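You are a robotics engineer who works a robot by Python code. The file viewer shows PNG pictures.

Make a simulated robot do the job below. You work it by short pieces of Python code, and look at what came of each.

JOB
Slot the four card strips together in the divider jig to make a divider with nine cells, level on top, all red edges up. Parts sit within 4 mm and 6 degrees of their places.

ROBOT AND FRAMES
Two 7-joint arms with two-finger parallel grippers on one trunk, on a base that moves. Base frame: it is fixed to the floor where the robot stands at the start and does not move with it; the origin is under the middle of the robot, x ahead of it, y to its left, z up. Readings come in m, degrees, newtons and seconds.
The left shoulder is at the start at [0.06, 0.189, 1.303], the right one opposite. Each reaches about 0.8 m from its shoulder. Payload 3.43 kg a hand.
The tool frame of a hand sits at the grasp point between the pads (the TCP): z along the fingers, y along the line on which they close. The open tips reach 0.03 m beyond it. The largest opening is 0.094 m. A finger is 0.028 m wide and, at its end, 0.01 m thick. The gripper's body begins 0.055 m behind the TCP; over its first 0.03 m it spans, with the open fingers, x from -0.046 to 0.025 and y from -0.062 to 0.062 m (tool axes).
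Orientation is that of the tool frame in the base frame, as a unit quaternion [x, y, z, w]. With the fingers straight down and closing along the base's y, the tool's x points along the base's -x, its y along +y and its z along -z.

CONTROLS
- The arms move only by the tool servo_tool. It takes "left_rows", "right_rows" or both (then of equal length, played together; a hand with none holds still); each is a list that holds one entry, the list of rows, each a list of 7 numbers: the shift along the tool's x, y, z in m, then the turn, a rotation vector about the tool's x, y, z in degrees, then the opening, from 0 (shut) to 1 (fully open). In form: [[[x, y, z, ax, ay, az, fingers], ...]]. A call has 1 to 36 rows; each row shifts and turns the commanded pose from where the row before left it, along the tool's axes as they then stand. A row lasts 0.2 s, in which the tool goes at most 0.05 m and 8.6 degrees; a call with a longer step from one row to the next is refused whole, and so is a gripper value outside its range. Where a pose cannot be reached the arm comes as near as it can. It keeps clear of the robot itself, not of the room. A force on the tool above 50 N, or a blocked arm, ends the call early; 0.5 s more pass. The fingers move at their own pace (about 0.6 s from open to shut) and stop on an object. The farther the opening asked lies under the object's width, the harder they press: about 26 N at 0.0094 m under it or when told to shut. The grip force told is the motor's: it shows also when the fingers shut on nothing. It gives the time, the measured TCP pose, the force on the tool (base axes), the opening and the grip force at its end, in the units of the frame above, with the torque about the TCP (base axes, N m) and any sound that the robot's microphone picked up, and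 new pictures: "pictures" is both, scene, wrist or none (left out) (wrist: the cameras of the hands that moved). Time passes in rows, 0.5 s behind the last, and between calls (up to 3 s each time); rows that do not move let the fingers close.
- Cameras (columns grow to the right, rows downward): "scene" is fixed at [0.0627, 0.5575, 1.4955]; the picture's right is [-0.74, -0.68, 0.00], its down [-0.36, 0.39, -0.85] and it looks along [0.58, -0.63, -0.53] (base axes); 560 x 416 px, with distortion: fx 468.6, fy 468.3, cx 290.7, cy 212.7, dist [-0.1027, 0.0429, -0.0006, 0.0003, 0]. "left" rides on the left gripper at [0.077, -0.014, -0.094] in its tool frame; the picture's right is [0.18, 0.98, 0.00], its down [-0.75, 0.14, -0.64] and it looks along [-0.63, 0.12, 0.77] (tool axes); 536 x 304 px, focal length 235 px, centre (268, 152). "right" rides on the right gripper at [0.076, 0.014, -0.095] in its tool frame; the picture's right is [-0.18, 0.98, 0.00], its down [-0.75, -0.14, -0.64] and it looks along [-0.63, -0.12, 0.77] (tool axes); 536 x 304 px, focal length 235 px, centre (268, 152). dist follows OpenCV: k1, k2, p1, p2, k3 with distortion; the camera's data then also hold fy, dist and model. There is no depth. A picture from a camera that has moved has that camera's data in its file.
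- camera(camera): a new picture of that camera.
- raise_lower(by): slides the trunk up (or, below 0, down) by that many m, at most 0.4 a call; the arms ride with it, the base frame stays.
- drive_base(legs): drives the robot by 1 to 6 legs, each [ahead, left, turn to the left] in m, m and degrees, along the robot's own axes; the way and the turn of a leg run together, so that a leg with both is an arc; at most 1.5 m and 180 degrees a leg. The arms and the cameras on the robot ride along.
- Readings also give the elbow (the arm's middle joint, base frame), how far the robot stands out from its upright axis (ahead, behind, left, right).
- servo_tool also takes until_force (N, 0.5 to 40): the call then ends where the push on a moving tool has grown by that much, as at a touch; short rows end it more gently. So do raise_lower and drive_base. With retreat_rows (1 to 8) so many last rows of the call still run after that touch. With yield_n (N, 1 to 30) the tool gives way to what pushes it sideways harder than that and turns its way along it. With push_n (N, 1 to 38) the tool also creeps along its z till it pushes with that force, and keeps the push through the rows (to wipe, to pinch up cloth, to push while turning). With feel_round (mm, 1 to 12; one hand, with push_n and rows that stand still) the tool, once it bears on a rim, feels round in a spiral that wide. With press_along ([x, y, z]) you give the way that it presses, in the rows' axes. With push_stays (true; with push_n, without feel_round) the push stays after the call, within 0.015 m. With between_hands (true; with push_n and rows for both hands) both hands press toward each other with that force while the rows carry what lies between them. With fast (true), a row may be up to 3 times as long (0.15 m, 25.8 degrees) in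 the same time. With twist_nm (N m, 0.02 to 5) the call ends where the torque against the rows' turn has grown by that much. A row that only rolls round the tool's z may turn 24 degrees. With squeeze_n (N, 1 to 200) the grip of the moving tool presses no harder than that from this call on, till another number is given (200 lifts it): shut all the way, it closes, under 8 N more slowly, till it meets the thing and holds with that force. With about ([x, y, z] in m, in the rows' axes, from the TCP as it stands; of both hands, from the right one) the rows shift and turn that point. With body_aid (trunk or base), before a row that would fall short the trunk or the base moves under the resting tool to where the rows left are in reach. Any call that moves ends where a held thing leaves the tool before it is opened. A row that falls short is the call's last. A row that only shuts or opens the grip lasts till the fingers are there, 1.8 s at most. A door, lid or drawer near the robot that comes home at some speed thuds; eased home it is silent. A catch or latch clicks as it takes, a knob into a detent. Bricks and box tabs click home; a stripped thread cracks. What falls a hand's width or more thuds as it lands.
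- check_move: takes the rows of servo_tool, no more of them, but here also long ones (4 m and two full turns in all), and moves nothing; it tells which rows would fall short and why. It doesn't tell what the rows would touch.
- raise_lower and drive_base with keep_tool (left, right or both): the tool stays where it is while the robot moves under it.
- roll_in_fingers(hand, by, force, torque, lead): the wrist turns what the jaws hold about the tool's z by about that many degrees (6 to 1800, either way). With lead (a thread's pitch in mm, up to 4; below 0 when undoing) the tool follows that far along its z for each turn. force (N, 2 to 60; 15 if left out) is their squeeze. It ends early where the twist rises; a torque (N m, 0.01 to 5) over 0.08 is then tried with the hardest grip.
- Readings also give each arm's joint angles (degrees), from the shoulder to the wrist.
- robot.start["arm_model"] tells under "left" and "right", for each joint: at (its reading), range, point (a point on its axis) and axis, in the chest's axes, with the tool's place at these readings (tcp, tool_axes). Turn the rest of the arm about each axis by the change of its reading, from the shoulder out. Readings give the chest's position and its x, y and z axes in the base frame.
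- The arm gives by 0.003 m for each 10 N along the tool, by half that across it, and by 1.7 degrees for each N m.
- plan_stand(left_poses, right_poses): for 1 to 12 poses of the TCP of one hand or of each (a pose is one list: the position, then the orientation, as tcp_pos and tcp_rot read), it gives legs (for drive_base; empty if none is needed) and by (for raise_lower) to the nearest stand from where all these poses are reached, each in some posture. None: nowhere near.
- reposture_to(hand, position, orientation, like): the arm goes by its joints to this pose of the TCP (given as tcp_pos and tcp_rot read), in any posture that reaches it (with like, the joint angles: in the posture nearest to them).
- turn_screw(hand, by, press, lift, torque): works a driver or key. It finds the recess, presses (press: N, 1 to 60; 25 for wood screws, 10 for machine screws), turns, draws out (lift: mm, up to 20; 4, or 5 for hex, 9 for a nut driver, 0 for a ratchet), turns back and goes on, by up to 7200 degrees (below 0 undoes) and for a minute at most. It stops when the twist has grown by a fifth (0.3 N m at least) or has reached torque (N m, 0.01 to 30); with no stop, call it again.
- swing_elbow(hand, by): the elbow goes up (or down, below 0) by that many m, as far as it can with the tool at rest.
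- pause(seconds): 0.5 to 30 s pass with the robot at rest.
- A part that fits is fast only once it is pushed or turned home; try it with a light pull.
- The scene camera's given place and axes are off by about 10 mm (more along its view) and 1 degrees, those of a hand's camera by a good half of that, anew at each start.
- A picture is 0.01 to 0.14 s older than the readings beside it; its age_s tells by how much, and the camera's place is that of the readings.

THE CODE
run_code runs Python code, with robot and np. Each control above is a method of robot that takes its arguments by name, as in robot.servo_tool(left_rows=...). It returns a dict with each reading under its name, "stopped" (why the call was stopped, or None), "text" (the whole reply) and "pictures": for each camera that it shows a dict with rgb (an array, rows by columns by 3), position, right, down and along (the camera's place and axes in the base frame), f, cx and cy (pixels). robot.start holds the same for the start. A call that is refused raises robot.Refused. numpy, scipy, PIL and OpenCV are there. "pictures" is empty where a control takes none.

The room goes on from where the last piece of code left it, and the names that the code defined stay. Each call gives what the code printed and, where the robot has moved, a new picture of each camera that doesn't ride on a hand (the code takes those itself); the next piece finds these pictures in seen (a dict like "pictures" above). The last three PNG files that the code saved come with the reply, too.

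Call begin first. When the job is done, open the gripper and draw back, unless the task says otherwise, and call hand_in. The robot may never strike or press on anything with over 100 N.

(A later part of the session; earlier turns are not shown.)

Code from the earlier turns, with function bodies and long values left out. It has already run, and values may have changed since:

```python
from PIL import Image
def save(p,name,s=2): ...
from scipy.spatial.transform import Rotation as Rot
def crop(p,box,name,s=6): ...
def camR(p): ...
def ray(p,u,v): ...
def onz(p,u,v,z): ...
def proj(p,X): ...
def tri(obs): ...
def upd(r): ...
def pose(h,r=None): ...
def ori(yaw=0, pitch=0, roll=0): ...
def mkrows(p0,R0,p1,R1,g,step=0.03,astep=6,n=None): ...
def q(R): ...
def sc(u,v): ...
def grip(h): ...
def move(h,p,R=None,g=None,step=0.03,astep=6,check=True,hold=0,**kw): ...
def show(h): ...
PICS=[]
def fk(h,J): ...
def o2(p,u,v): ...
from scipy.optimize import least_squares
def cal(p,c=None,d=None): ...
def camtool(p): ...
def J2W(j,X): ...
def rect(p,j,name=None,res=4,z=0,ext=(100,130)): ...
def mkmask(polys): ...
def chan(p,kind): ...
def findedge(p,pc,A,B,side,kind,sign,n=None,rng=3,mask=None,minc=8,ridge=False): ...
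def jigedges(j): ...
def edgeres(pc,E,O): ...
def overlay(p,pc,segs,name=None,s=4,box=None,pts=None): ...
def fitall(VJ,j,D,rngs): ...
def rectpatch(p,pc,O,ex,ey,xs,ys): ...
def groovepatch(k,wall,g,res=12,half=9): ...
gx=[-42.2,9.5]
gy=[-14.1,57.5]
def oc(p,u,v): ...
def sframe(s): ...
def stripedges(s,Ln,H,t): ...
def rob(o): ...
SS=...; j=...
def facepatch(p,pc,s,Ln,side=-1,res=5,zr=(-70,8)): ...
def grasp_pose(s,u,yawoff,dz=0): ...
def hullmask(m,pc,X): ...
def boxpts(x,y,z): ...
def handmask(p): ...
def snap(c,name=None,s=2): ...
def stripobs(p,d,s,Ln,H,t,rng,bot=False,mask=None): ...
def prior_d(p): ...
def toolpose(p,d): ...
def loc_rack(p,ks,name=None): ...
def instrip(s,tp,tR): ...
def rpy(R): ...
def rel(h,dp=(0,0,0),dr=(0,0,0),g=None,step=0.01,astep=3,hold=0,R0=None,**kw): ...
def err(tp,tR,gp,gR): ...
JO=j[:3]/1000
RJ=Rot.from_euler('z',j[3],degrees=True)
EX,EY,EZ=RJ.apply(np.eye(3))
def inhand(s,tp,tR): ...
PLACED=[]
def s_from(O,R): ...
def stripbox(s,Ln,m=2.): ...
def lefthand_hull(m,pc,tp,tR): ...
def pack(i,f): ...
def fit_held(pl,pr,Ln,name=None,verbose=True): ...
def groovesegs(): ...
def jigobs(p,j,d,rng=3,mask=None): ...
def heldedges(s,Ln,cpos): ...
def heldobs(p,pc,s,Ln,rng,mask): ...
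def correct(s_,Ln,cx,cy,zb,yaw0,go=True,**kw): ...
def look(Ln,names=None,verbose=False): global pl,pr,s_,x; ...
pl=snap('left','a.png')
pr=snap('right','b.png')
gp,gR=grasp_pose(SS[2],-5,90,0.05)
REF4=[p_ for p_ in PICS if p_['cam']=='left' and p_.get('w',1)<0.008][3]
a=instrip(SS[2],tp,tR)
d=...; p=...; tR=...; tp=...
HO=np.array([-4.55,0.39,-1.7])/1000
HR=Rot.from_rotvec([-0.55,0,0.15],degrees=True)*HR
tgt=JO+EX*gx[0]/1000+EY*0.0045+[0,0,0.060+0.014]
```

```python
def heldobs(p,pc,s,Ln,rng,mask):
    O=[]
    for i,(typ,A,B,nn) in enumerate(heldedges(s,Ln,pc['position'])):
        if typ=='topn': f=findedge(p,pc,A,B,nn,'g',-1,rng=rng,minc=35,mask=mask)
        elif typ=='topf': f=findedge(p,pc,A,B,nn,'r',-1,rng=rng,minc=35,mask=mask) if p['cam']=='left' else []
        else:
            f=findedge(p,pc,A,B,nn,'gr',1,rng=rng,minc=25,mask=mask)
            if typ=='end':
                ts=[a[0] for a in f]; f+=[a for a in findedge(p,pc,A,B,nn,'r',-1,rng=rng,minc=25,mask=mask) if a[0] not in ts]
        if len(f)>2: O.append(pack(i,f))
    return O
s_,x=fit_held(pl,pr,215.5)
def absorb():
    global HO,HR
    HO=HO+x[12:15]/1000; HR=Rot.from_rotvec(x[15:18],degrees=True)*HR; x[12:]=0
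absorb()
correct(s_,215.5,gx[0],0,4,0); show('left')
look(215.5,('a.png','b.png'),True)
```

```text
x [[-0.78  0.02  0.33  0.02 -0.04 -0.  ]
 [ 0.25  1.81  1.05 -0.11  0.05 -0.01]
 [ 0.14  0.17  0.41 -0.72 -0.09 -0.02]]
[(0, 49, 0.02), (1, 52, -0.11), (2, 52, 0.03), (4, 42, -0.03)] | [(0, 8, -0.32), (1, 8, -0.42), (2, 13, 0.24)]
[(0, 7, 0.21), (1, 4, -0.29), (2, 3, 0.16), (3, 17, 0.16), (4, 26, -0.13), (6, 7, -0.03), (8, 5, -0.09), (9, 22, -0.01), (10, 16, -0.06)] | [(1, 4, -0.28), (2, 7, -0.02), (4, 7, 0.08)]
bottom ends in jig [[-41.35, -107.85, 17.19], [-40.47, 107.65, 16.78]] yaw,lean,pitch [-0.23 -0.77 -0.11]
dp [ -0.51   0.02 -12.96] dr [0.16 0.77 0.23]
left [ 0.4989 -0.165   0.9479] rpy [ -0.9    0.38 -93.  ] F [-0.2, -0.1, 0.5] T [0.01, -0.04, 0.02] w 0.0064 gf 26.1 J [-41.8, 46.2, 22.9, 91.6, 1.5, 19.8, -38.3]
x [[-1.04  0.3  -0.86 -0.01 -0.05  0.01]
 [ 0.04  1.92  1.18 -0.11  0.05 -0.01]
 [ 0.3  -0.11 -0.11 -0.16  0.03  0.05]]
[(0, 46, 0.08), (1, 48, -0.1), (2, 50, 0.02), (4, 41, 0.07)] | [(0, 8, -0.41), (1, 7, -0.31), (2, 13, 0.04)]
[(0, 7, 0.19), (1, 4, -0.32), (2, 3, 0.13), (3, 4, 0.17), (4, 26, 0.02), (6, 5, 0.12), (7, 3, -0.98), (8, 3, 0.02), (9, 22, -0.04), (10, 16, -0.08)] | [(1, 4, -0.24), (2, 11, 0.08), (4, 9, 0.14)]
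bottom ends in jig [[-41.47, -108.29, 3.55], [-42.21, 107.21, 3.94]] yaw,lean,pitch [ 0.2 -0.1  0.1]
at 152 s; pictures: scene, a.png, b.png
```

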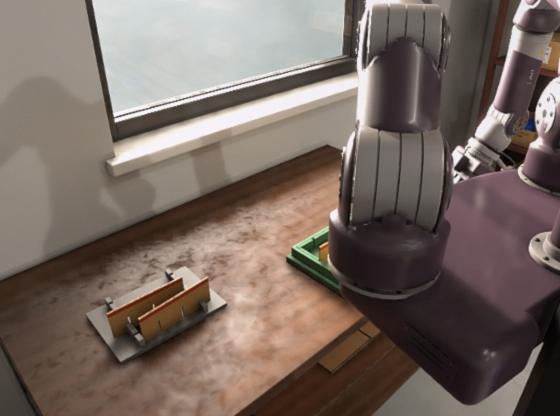

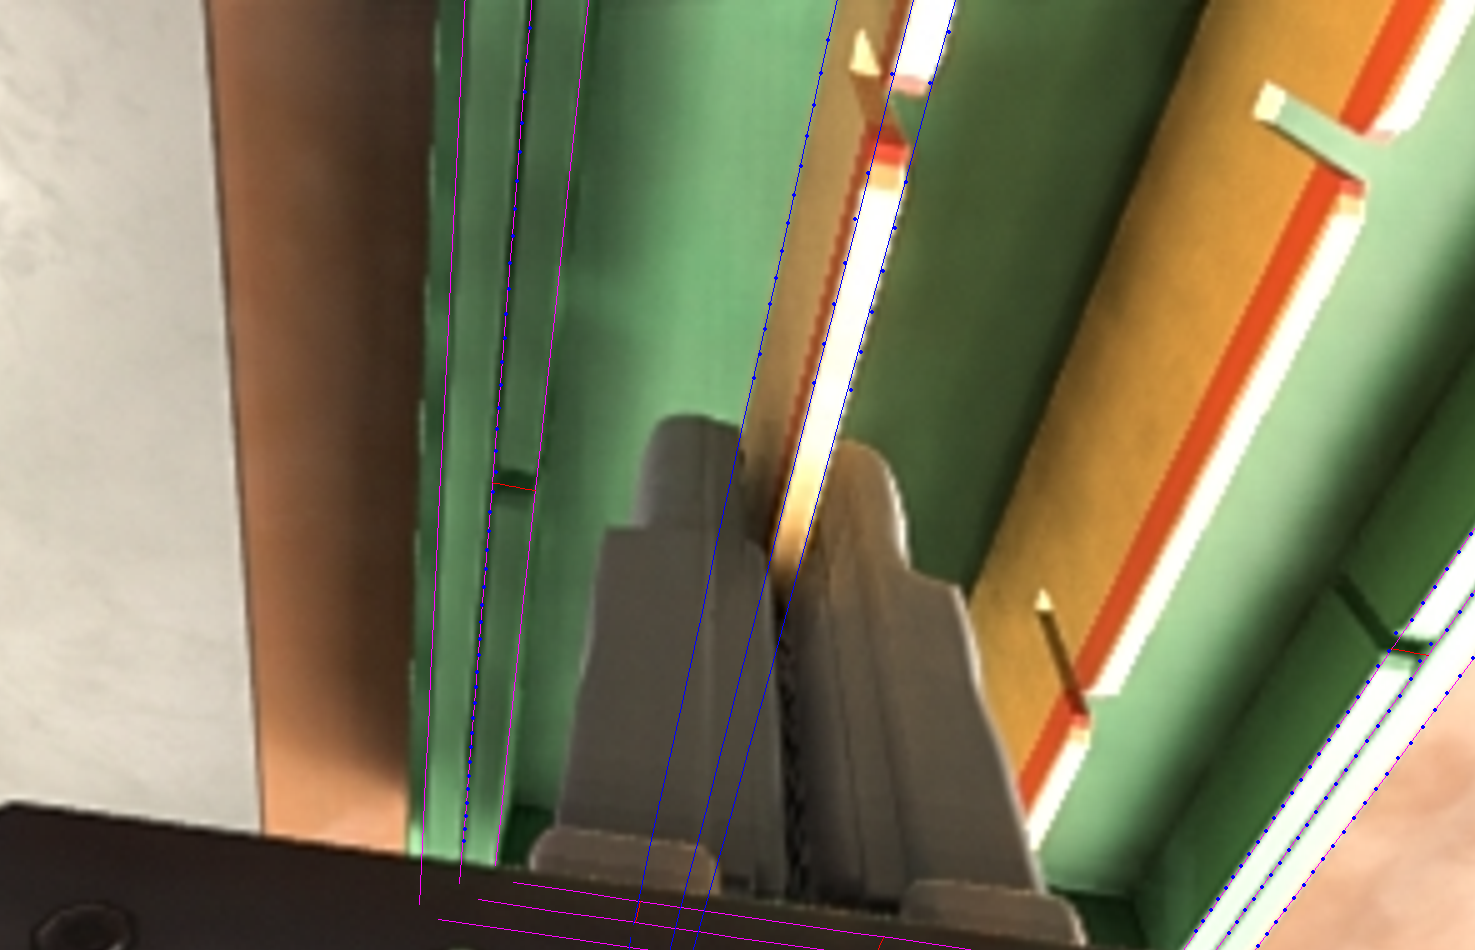

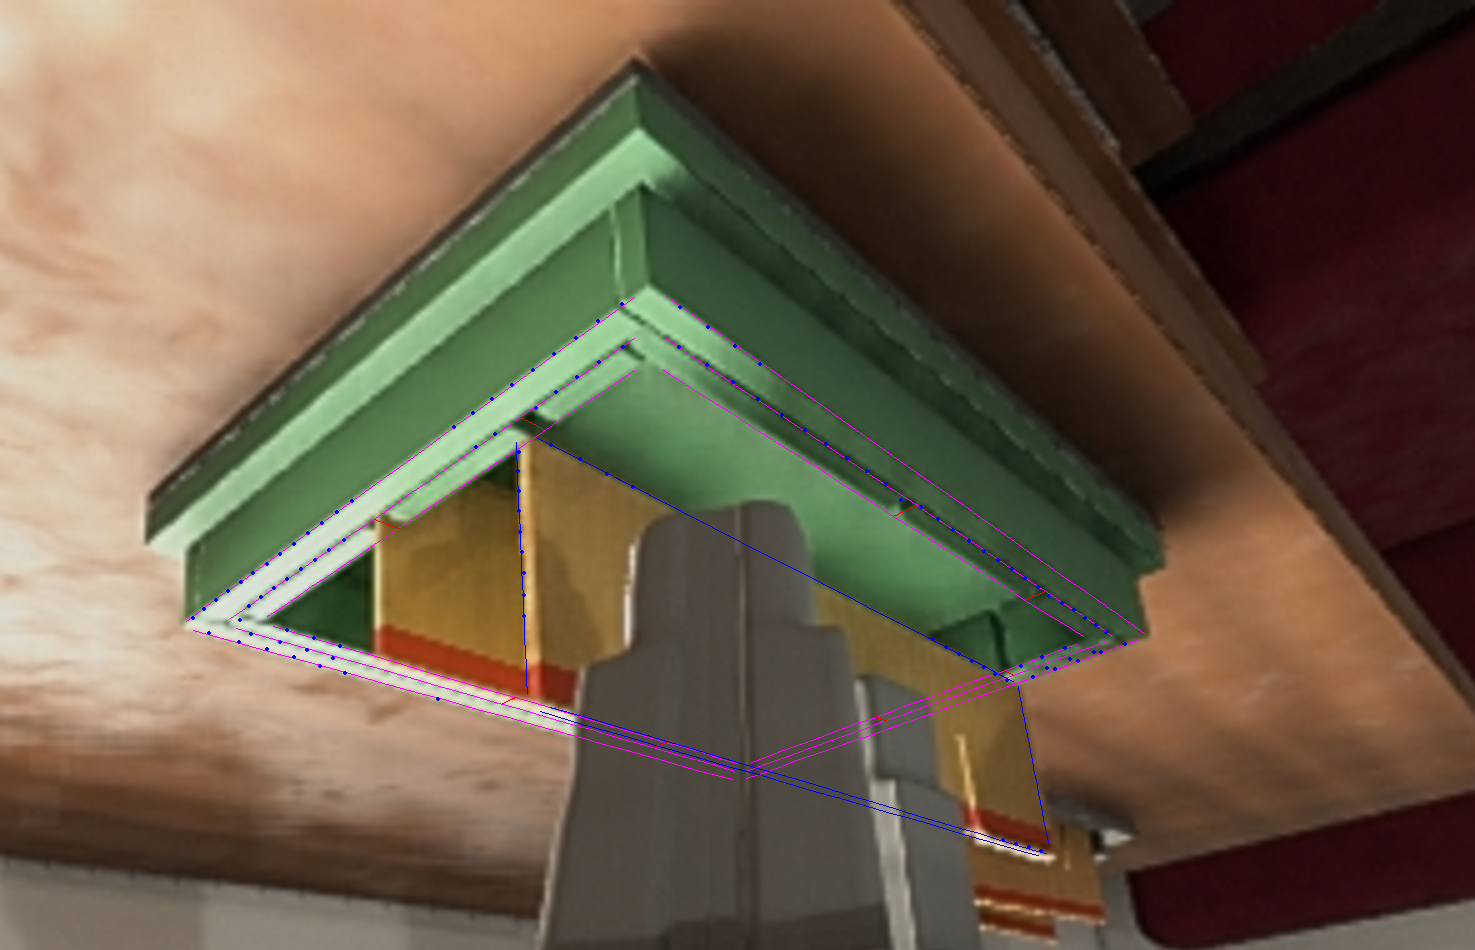

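```python
r=rel('left',[-0.2,0.3,-10],[0,0,-0.05],step=0.001,until_force=3); show('left'); look(215.5)
if not r['stopped']:
    r=rel('left',[0,0.2,-21],step=0.001,until_force=4); show('left'); look(215.5,('a.png','b.png'))
```

```text
left [ 0.4987 -0.164   0.9383] rpy [ -0.9    0.38 -93.08] F [-0.2, -0.6, -0.6] T [0.04, 0.0, -0.03] w 0.0064 gf 25.4 J [-41.7, 47.8, 23.2, 90.6, 1.5, 19.0, -38.4]
bottom ends in jig [[-41.41, -107.49, -6.04], [-42.13, 108.01, -5.81]] yaw,lean,pitch [0.19 0.13 0.06]
STOPPED stopped in row 21 (left hand): the force on the tool changed by as much as was asked; the commanded pose now lies on the row's line, as far along as the tool got
left [ 0.4974 -0.164   0.9191] rpy [ -0.81  -0.02 -93.16] F [-0.4, 0.5, 0.6] T [-0.01, 0.01, -0.05] w 0.0064 gf 26.3 J [-41.8, 50.6, 23.8, 88.7, 2.0, 17.3, -38.9]
bottom ends in jig [[-42.07, -108.48, -24.84], [-42.54, 107.02, -25.32]] yaw,lean,pitch [ 0.12 -0.16 -0.13]
at 160 s; pictures: scene, a.png, b.png
```

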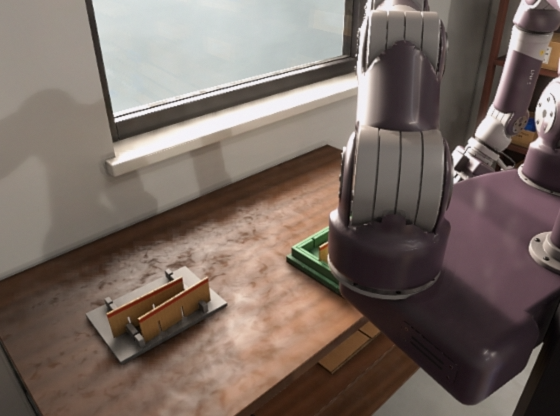

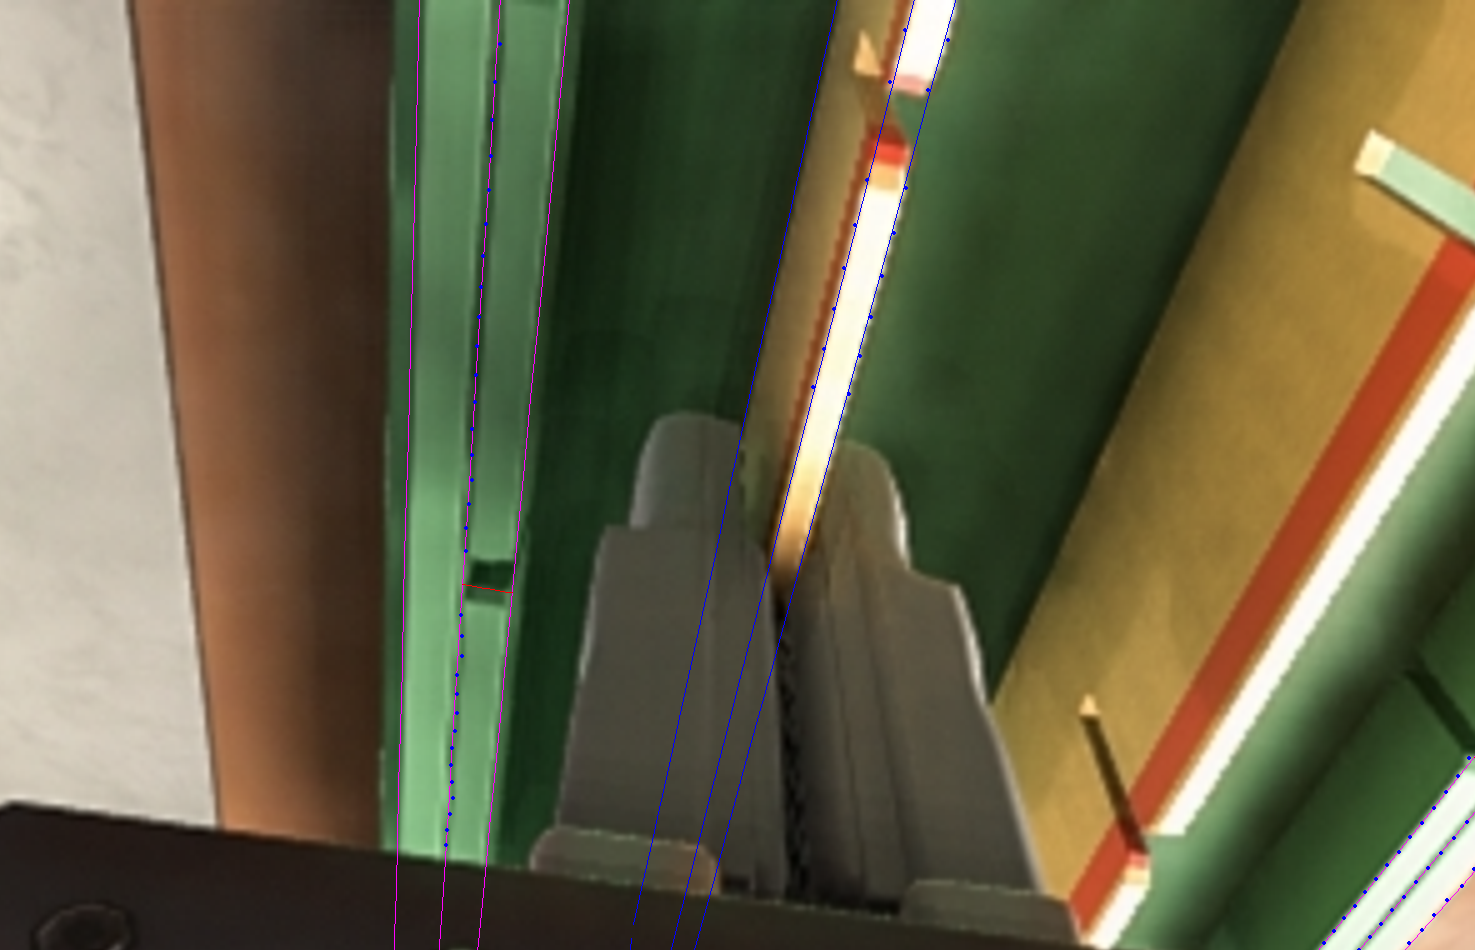

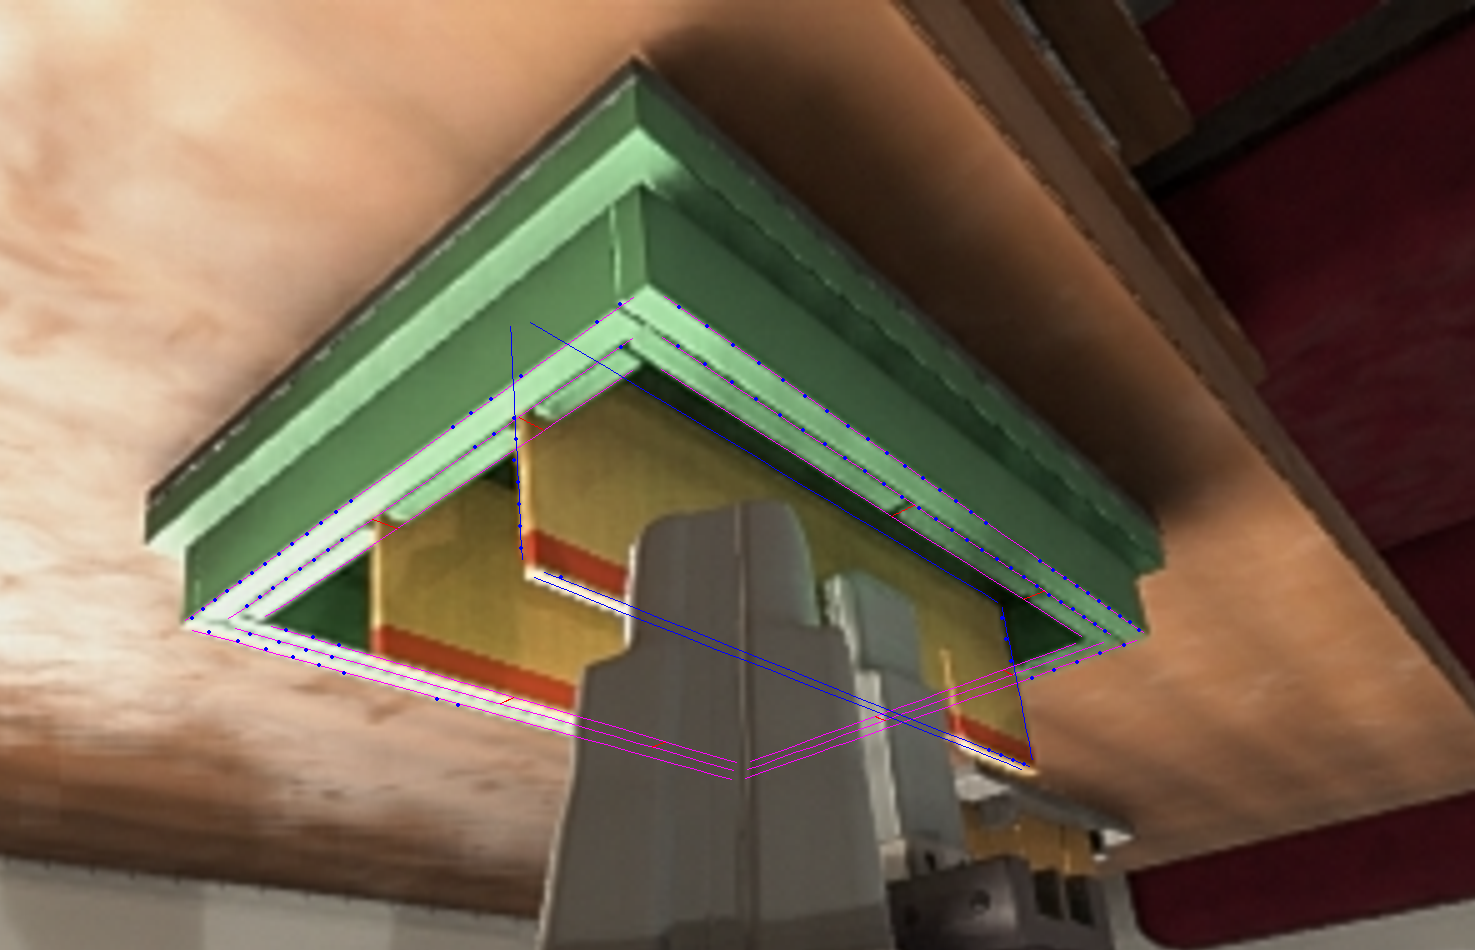

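```python
rel('left',[0,0.3,0.3],hold=1)
rel('left',g=0.12,hold=2); rel('left',g=0.22,hold=2)
rel('left',[0,0,25],step=0.005,until_force=5); rel('left',[0,0,65],hold=1); show('left')
PLACED.append((s_from(JO+RJ.apply([gx[0]/1000,0,0.0355]),RJ),215.5))
move('right',[0.40,-0.36,1.0],ori(55,-31))
move('left',[0.515,-0.135,1.02],ori(-3.4),g=0.8,hold=2); show('left')
pl=snap('left','a.png')
def loc_jig(p,extra=()):
    d0=prior_d(p); d=d0.copy(); EJ=jigedges(j)
    for rng in [2.5,1.5]:
        pc=cal(p,None,d); m=p['mask'].copy()
        for a in PLACED+list(extra): hullmask(m,pc,stripbox(*a))
        O=jigobs(p,j,d,rng,mask=m)
        d=least_squares(lambda d:np.r_[rob(edgeres(cal(p,None,d),EJ,O)/0.6),(d-d0)/[.7,.7,.7,.1,.1,.1]],d).x
    print('d',d.round(2),[(o[0],len(o[1]),round(float(np.median(edgeres(cal(p,None,d),EJ,[o]))),2)) for o in O])
    return d
d=loc_jig(pl)
def slotview(p,d,name):
    ims=[]
    for s0,Ln in PLACED[:2]:
        O,R=sframe(s0); row=[]
        for g in gy:
            im=rectpatch(p,cal(p,None,d),O+R.apply([-0.0015,g/1000,0]),EY,EZ,np.arange(-12,12,1/14),np.arange(10,-38,-1/14)).copy()
            im[::3,168]=(0,255,255); im[140,::3]=(0,255,255); im[-10:,::14]=(0,255,255); im[:,0]=255; ims.append(im)
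    Image.fromarray(np.hstack(ims)).save(name)
slotview(pl,d,'b.png')
```

```text
left [ 0.4987 -0.1646  1.0096] rpy [ -0.73   0.06 -93.24] F [0.6, 0.2, 0.1] T [-0.01, 0.0, 0.0] w 0.0207 gf 0.0 J [-41.6, 37.2, 21.1, 96.2, 1.3, 26.1, -38.3]
left [ 0.5137 -0.1343  1.0199] rpy [-0.    0.11 -2.98] F [-0.5, -0.3, -0.5] T [-0.01, -0.02, -0.02] w 0.0748 gf 0.1 J [-37.6, 32.2, 22.5, 100.5, 0.3, 24.8, 48.7]
d [1.25 0.02 0.52 0.01 0.03 0.03] [(0, 27, -0.04), (1, 25, -0.14), (2, 24, 0.04), (4, 7, -0.14), (6, 18, 0.09), (7, 21, 0.23), (8, 17, -0.13), (9, 23, 0.11), (10, 20, -0.04), (11, 16, -0.01)]
at 170 s; pictures: scene, a.png, b.png
```

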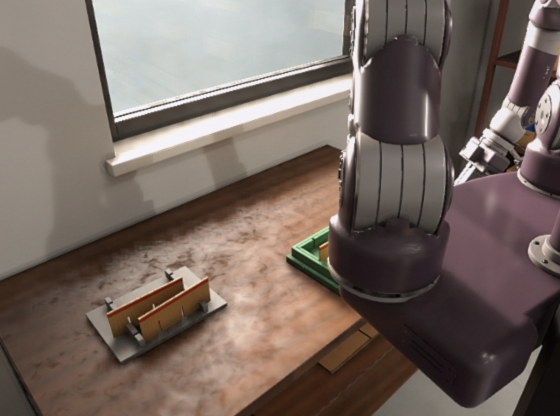

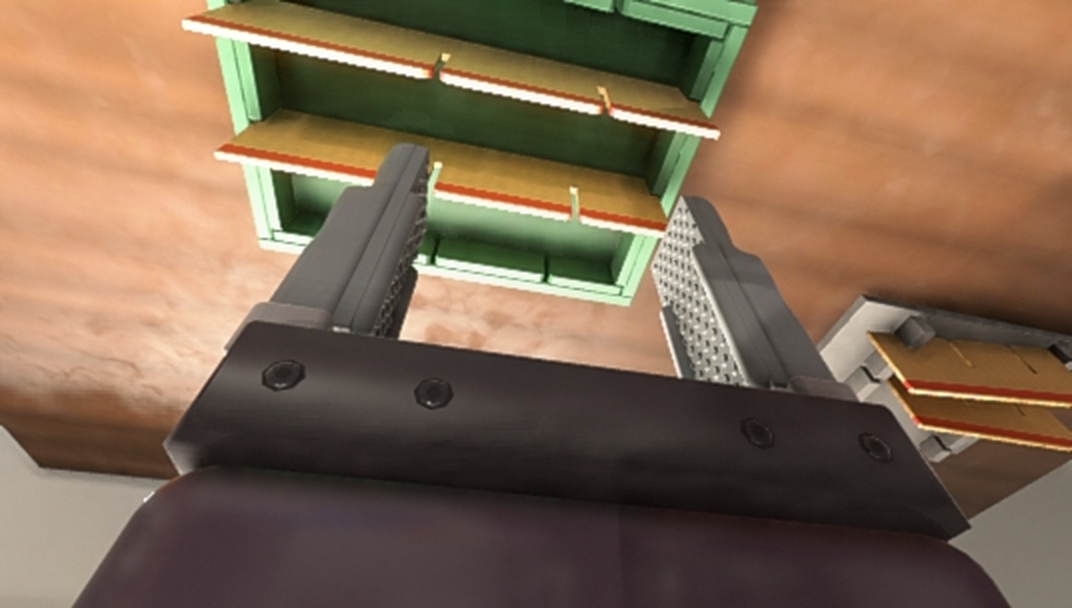

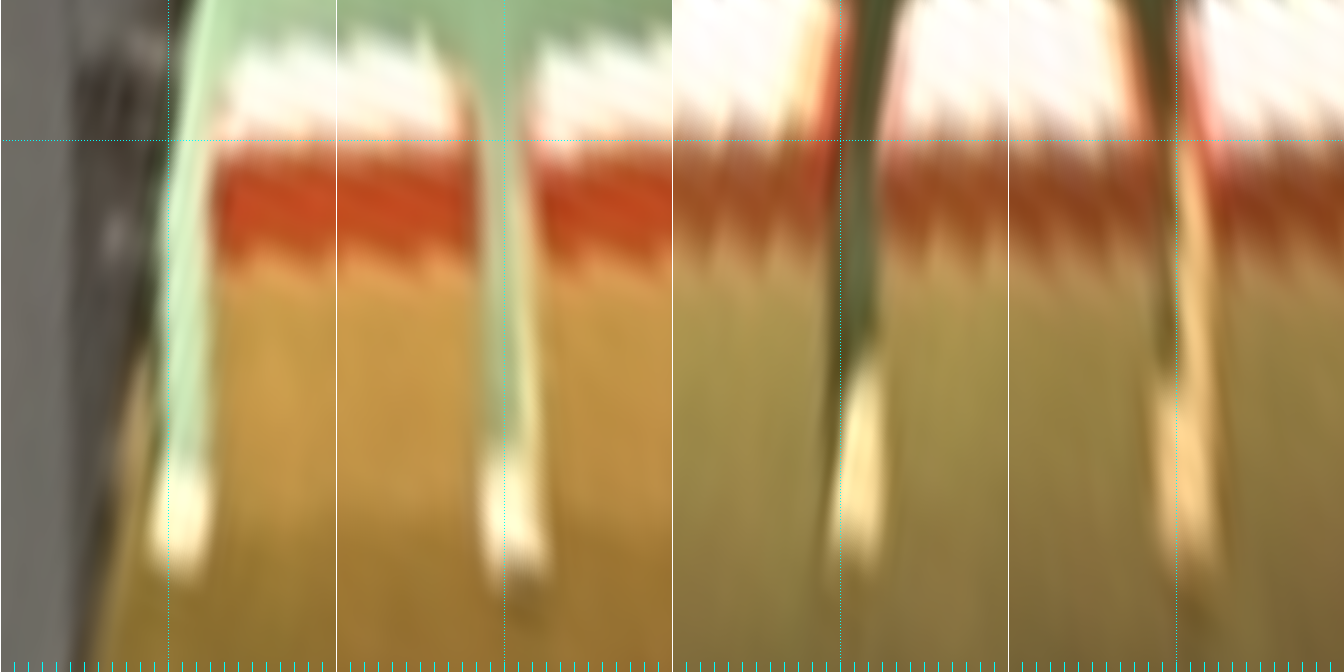

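```python
move('left',[0.62,0.05,1.03],ori(-40),g=0.22)
move('right',[0.45,-0.31,0.99],ori(58,-33),hold=1); show('right')
move('left',[0.70,0.25,1.0],ori(-94))
gp,gR=grasp_pose(SS[1],16.3,-90,0.05)
move('left',gp,gR,hold=2); show('left'); print(gp)
p=snap('left'); d=loc_rack(p,[0,1],'a.png'); tp,tR=toolpose(p,d); print(instrip(SS[1],tp,tR),rpy(tR))
```

```text
right [ 0.4508 -0.31    0.9889] rpy [ -0.27 -32.59  58.44] F [0.7, -0.5, -0.6] T [0.01, 0.01, 0.01] w 0.0 gf 20.2 J [30.4, 12.7, 63.4, 91.5, 60.6, 37.0, -160.3]
left [0.7102 0.2779 0.9593] rpy [ -0.08  -0.08 -94.37] F [0.2, 0.8, 0.1] T [0.0, -0.01, -0.02] w 0.0203 gf 0.0 J [29.0, 49.4, 20.3, 81.4, 0.2, 28.9, -109.1]
[0.7082 0.2765 0.96  ]
d [-1.17 -0.28  0.31 -0.01 -0.06 -0.03] prior [-0.17 -0.39  0.27] [[0.11, 0.15, -0.42], [0.29, 0.43]]
[ 0.9539 17.4381 49.8147] [ -0.1048  -0.0386 -94.3744]
at 178 s; pictures: scene, a.png
```

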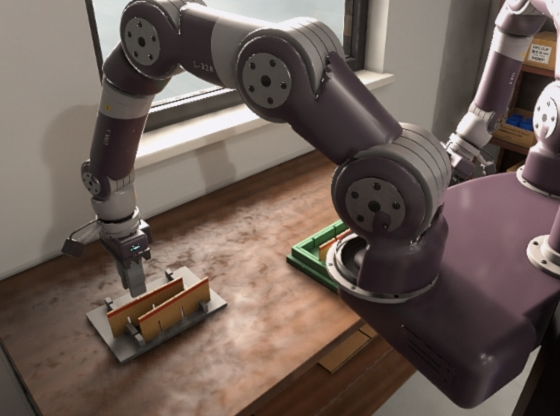

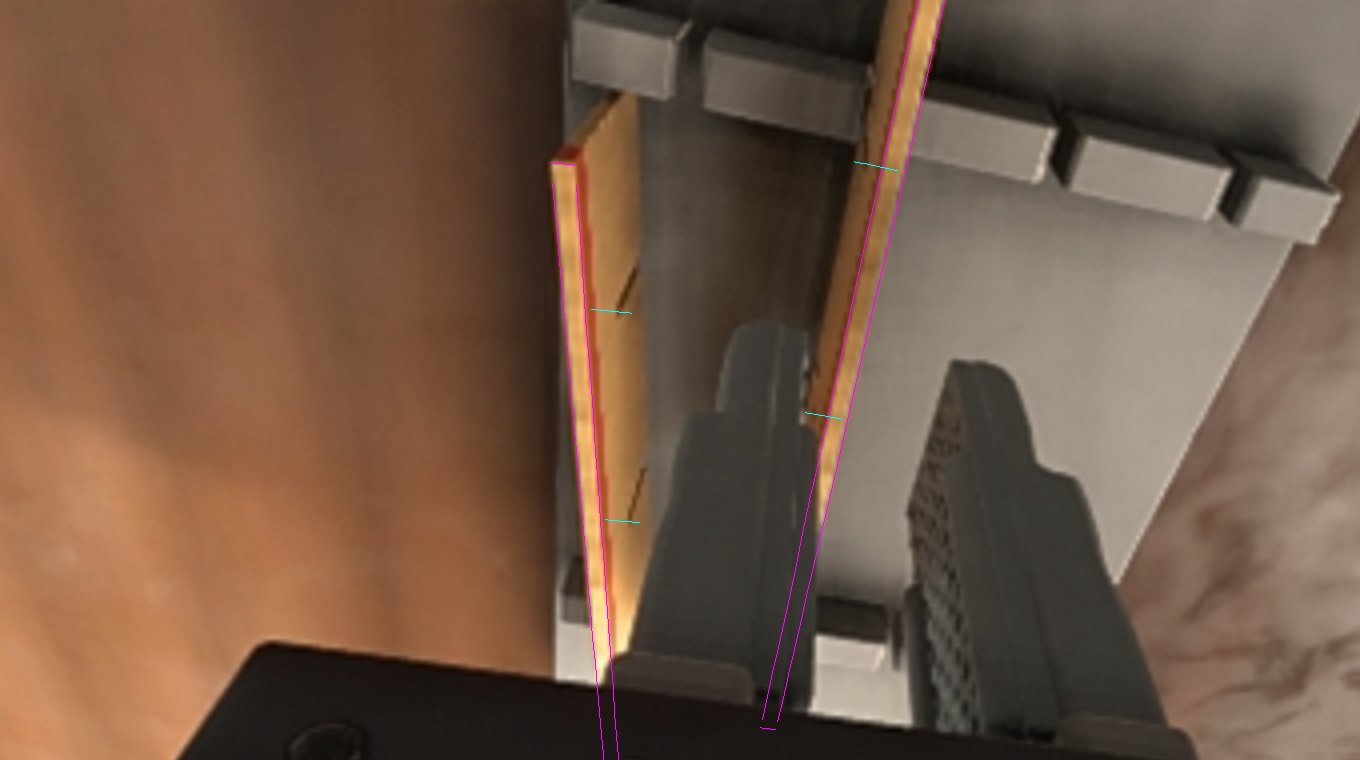

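```python
rel('left',[-1.2,0,-10],[0,0,-0.1]); rel('left',[0,0,-41.5],until_force=5,hold=2); show('left')
p=snap('left'); d=loc_rack(p,[0,1]); tp,tR=toolpose(p,d); a=instrip(SS[1],tp,tR); print(a,rpy(tR))
if abs(a[0])<2:
    rel('left',[-a[0]*0.7,0,0],g=0.10,hold=1); rel('left',g=0.0,hold=4); show('left')
    p=snap('left'); d=loc_rack(p,[0]); tp,tR=toolpose(p,d); print(instrip(SS[1],tp,tR),rpy(tR)); GR2=(p,d,tp,tR)
    rel('left',[0,0,25],until_force=8); show('left')
    rel('left',[0,0,85],step=0.015,hold=2); show('left')
    p=snap('left','a.png')
    HO,HR=inhand(SS[1],GR2[2],GR2[3]); print(HO*1000,HR.as_euler('xyz',degrees=True))
```

```text
left [0.7076 0.2795 0.9084] rpy [ -0.08  -0.08 -94.37] F [-0.5, 0.0, 0.7] T [0.0, 0.03, 0.01] w 0.0203 gf 0.0 J [29.2, 57.1, 21.4, 76.5, 0.3, 25.1, -109.4]
d [-0.2   0.45  0.41 -0.01  0.02 -0.  ] prior [-0.34  0.16 -0.15] [[0.34, 0.04, -0.14], [0.32, 0.31, -0.39]]
[-0.2528 18.7563 -2.0351] [ -0.0859  -0.0811 -94.4223]
left [0.7079 0.2784 0.9085] rpy [ -0.24  -0.09 -94.78] F [0.4, 0.1, 0.6] T [0.0, -0.03, -0.01] w 0.0066 gf 26.1 J [29.0, 57.1, 21.3, 76.4, 0.2, 25.3, -109.7]
d [-0.84  0.33 -0.46 -0.01  0.   -0.01] prior [-0.82  0.05 -0.53] [[0.1, 0.12, -0.29]]
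[ 0.4236 17.7389 -1.7859] [ -0.247   -0.1486 -94.8809]
left [0.7077 0.2792 0.9344] rpy [ -0.16  -0.17 -94.78] F [0.7, -0.2, -0.2] T [0.02, 0.0, 0.03] w 0.0066 gf 26.4 J [29.2, 53.0, 21.1, 79.0, 0.2, 27.0, -109.9]
left [0.7072 0.279  1.0198] rpy [ -0.24  -0.09 -94.78] F [0.1, 0.9, 0.3] T [0.0, 0.0, -0.01] w 0.0066 gf 26.1 J [29.2, 41.1, 19.0, 85.2, 0.1, 34.8, -109.8]
[-17.7457  -0.3239  -1.7384] [-179.8529    0.2479   89.6536]
at 187 s; pictures: scene, a.png
```

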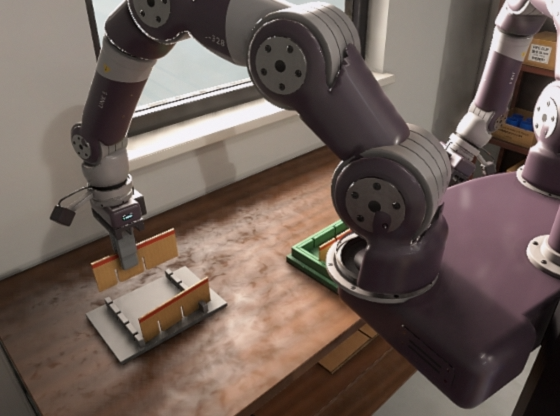

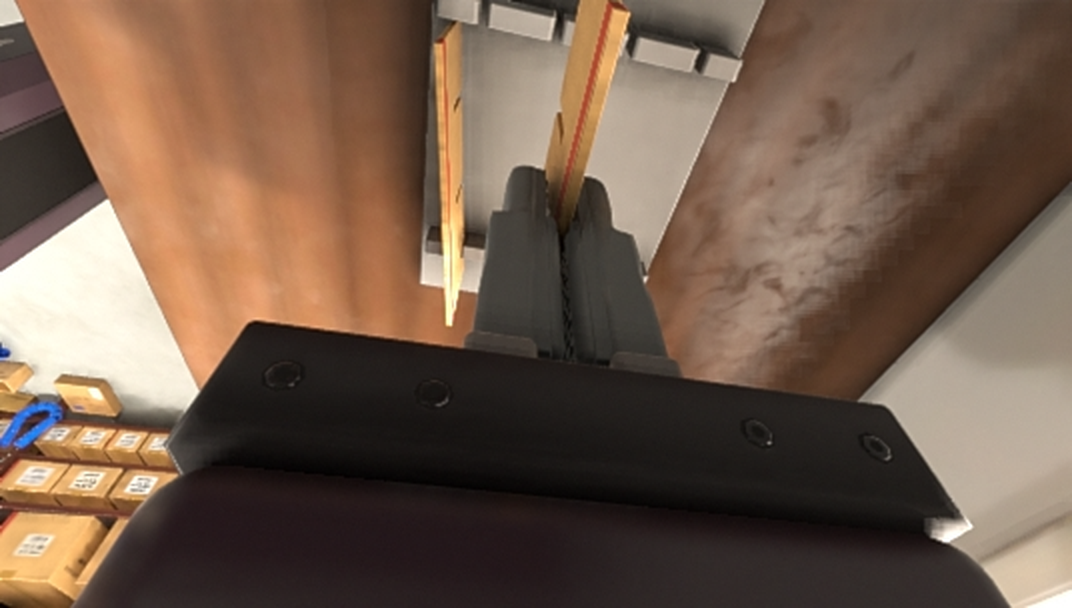

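```python
HO[1]=0.0004
move('left',[0.62,0.08,1.03],ori(-20))
tgt=JO+EX*HO[0]+EY*(gy[1]+0.5)/1000+[0,0,0.0475+0.060-0.0017]
move('left',[tgt[0],tgt[1],1.02],ori(-3.5))
move('left',tgt,ori(-3.5),step=0.015,hold=2); show('left')
look(156.,('a.png','b.png'),True)
```

```text
left [ 0.5278 -0.1111  0.992 ] rpy [ 0.   -0.11 -3.32] F [0.3, -0.1, -0.2] T [-0.03, 0.03, -0.01] w 0.0066 gf 25.8 J [-33.8, 32.8, 28.2, 98.3, -0.4, 20.4, 45.1]
x [[ 1.   -0.56  0.32  0.    0.06  0.04]
 [ 0.82  1.31  1.29 -0.01  0.09 -0.04]
 [ 0.13  0.13 -0.35  0.54  0.03  0.15]]
[(0, 30, -0.17), (1, 30, -0.04), (2, 29, 0.18), (7, 14, 0.44), (8, 8, -0.21), (9, 30, -0.1), (10, 24, -0.03), (11, 20, 0.04)] | [(0, 10, -0.53), (1, 10, -0.22), (2, 12, -0.31)]
[(0, 13, 0.04), (1, 11, -0.17), (2, 8, 0.15), (3, 29, 0.06), (4, 27, -0.12), (6, 6, -0.06), (7, 3, -1.04), (8, 3, -0.22), (9, 26, -0.03), (10, 19, -0.09)] | [(1, 5, -0.13), (3, 10, 0.01)]
bottom ends in jig [[79.79, 59.57, 49.26], [-76.21, 59.15, 49.04]] yaw,lean,pitch [90.15  0.36 -0.08]
at 193 s; pictures: scene, a.png, b.png
```

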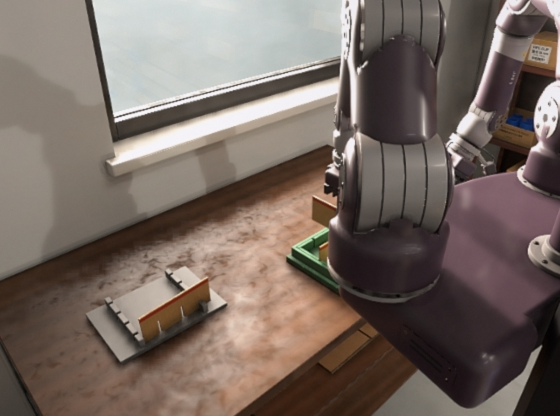

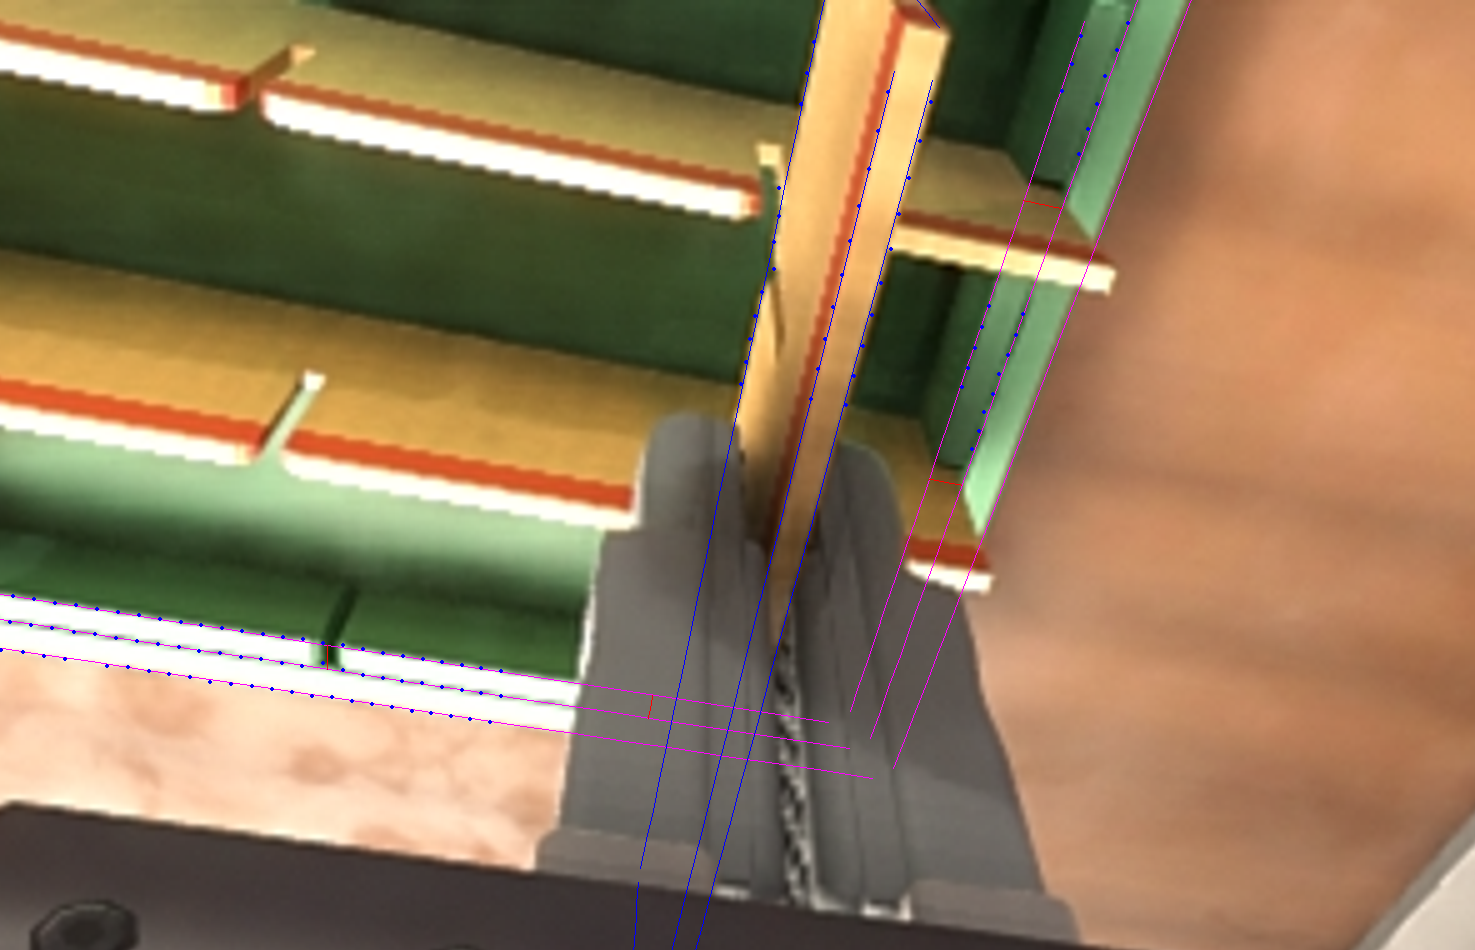

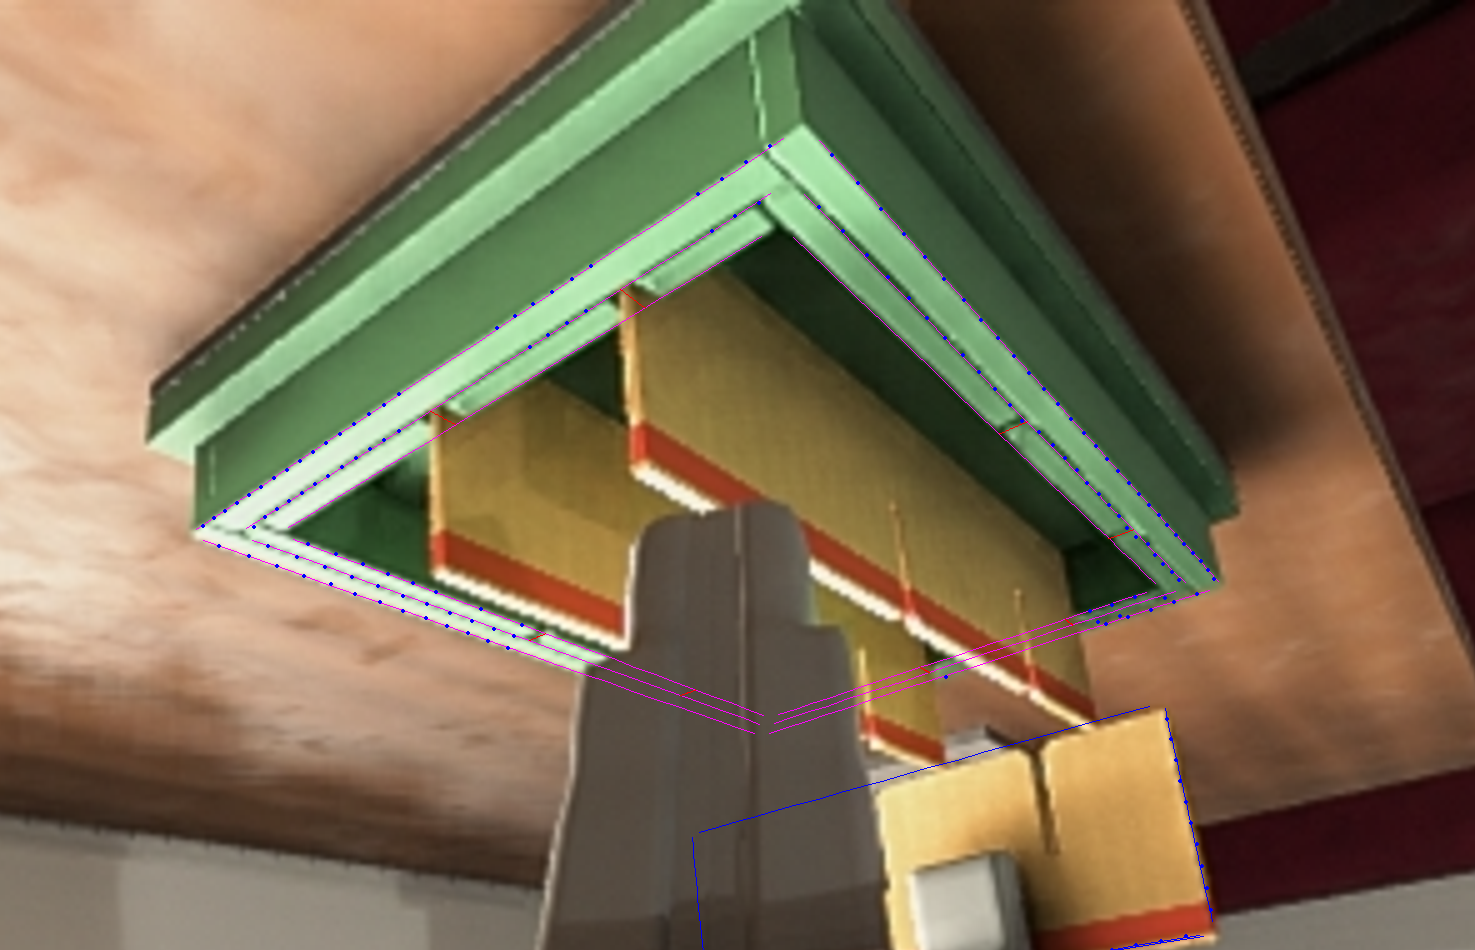

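```python
def heldobs(p,pc,s,Ln,rng,mask):
    O=[]
    for i,(typ,A,B,nn) in enumerate(heldedges(s,Ln,pc['position'])):
        if typ=='topn': f=findedge(p,pc,A,B,nn,'g',-1,rng=rng,minc=35,mask=mask)
        elif typ=='topf': f=findedge(p,pc,A,B,nn,'r',-1,rng=rng,minc=35,mask=mask) if p['cam']=='left' else []
        else:
            f=findedge(p,pc,A,B,nn,'gr',1,rng=rng,minc=25,mask=mask)
            if typ=='end' or Ln<200:
                ts=[a[0] for a in f]; f+=[a for a in findedge(p,pc,A,B,nn,'r',-1,rng=rng,minc=25,mask=mask) if a[0] not in ts]
        if len(f)>2: O.append(pack(i,f))
    return O
s_,x=fit_held(pl,pr,156.)
absorb()
correct(s_,156.,0,58.0,39.5,90); show('left')
look(156.,('a.png','b.png'),True)
```

```text
x [[ 1.01 -0.54  0.28  0.    0.07  0.05]
 [ 0.84  1.32  1.35  0.    0.08 -0.06]
 [ 0.11  0.07 -0.87  0.45  0.04  0.13]]
[(0, 30, -0.18), (1, 30, -0.04), (2, 29, 0.17), (7, 14, 0.4), (8, 8, -0.25), (9, 30, -0.1), (10, 24, -0.03), (11, 20, 0.04)] | [(0, 10, -0.48), (1, 10, -0.23), (2, 14, -0.4)]
[(0, 13, 0.06), (1, 11, -0.16), (2, 8, 0.15), (3, 29, 0.06), (4, 27, -0.11), (6, 6, 0.01), (7, 4, -1.06), (8, 3, -0.16), (9, 26, -0.04), (10, 19, -0.11)] | [(1, 5, -0.66), (2, 9, 1.0), (3, 10, 0.01)]
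bottom ends in jig [[79.77, 59.65, 49.82], [-76.22, 59.17, 49.62]] yaw,lean,pitch [90.18  0.27 -0.07]
dp [ -1.8   -1.53 -10.2 ] dr [ 0.28  0.05 -0.18]
left [ 0.5262 -0.1133  0.9816] rpy [ 0.23  0.01 -3.78] F [-0.1, 0.6, 0.9] T [-0.04, 0.01, 0.02] w 0.0066 gf 26.3 J [-34.3, 34.7, 28.7, 97.1, -0.5, 19.4, 45.4]
x [[ 0.24 -0.09 -0.08  0.02  0.02  0.04]
 [ 0.68  1.32  1.31 -0.    0.06 -0.05]
 [-0.08 -0.08 -0.51  0.04 -0.05  0.02]]
[(0, 25, -0.01), (1, 30, -0.13), (2, 29, 0.05), (7, 15, 0.2), (8, 10, -0.36), (9, 30, 0.09), (10, 23, -0.1), (11, 20, -0.08)] | [(0, 10, -0.31), (1, 10, -0.27), (2, 13, -0.15)]
[(0, 13, 0.05), (1, 11, -0.14), (2, 7, 0.14), (3, 28, 0.04), (4, 27, -0.1), (6, 6, -0.04), (7, 3, -0.95), (8, 3, -0.15), (9, 26, 0.02), (10, 19, -0.1)] | [(1, 5, -1.4), (2, 9, 0.34), (3, 10, 0.05)]
bottom ends in jig [[77.95, 56.5, 38.45], [-78.05, 57.15, 38.54]] yaw,lean,pitch [89.76  0.11  0.03]
at 195 s; pictures: scene, a.png, b.png
```

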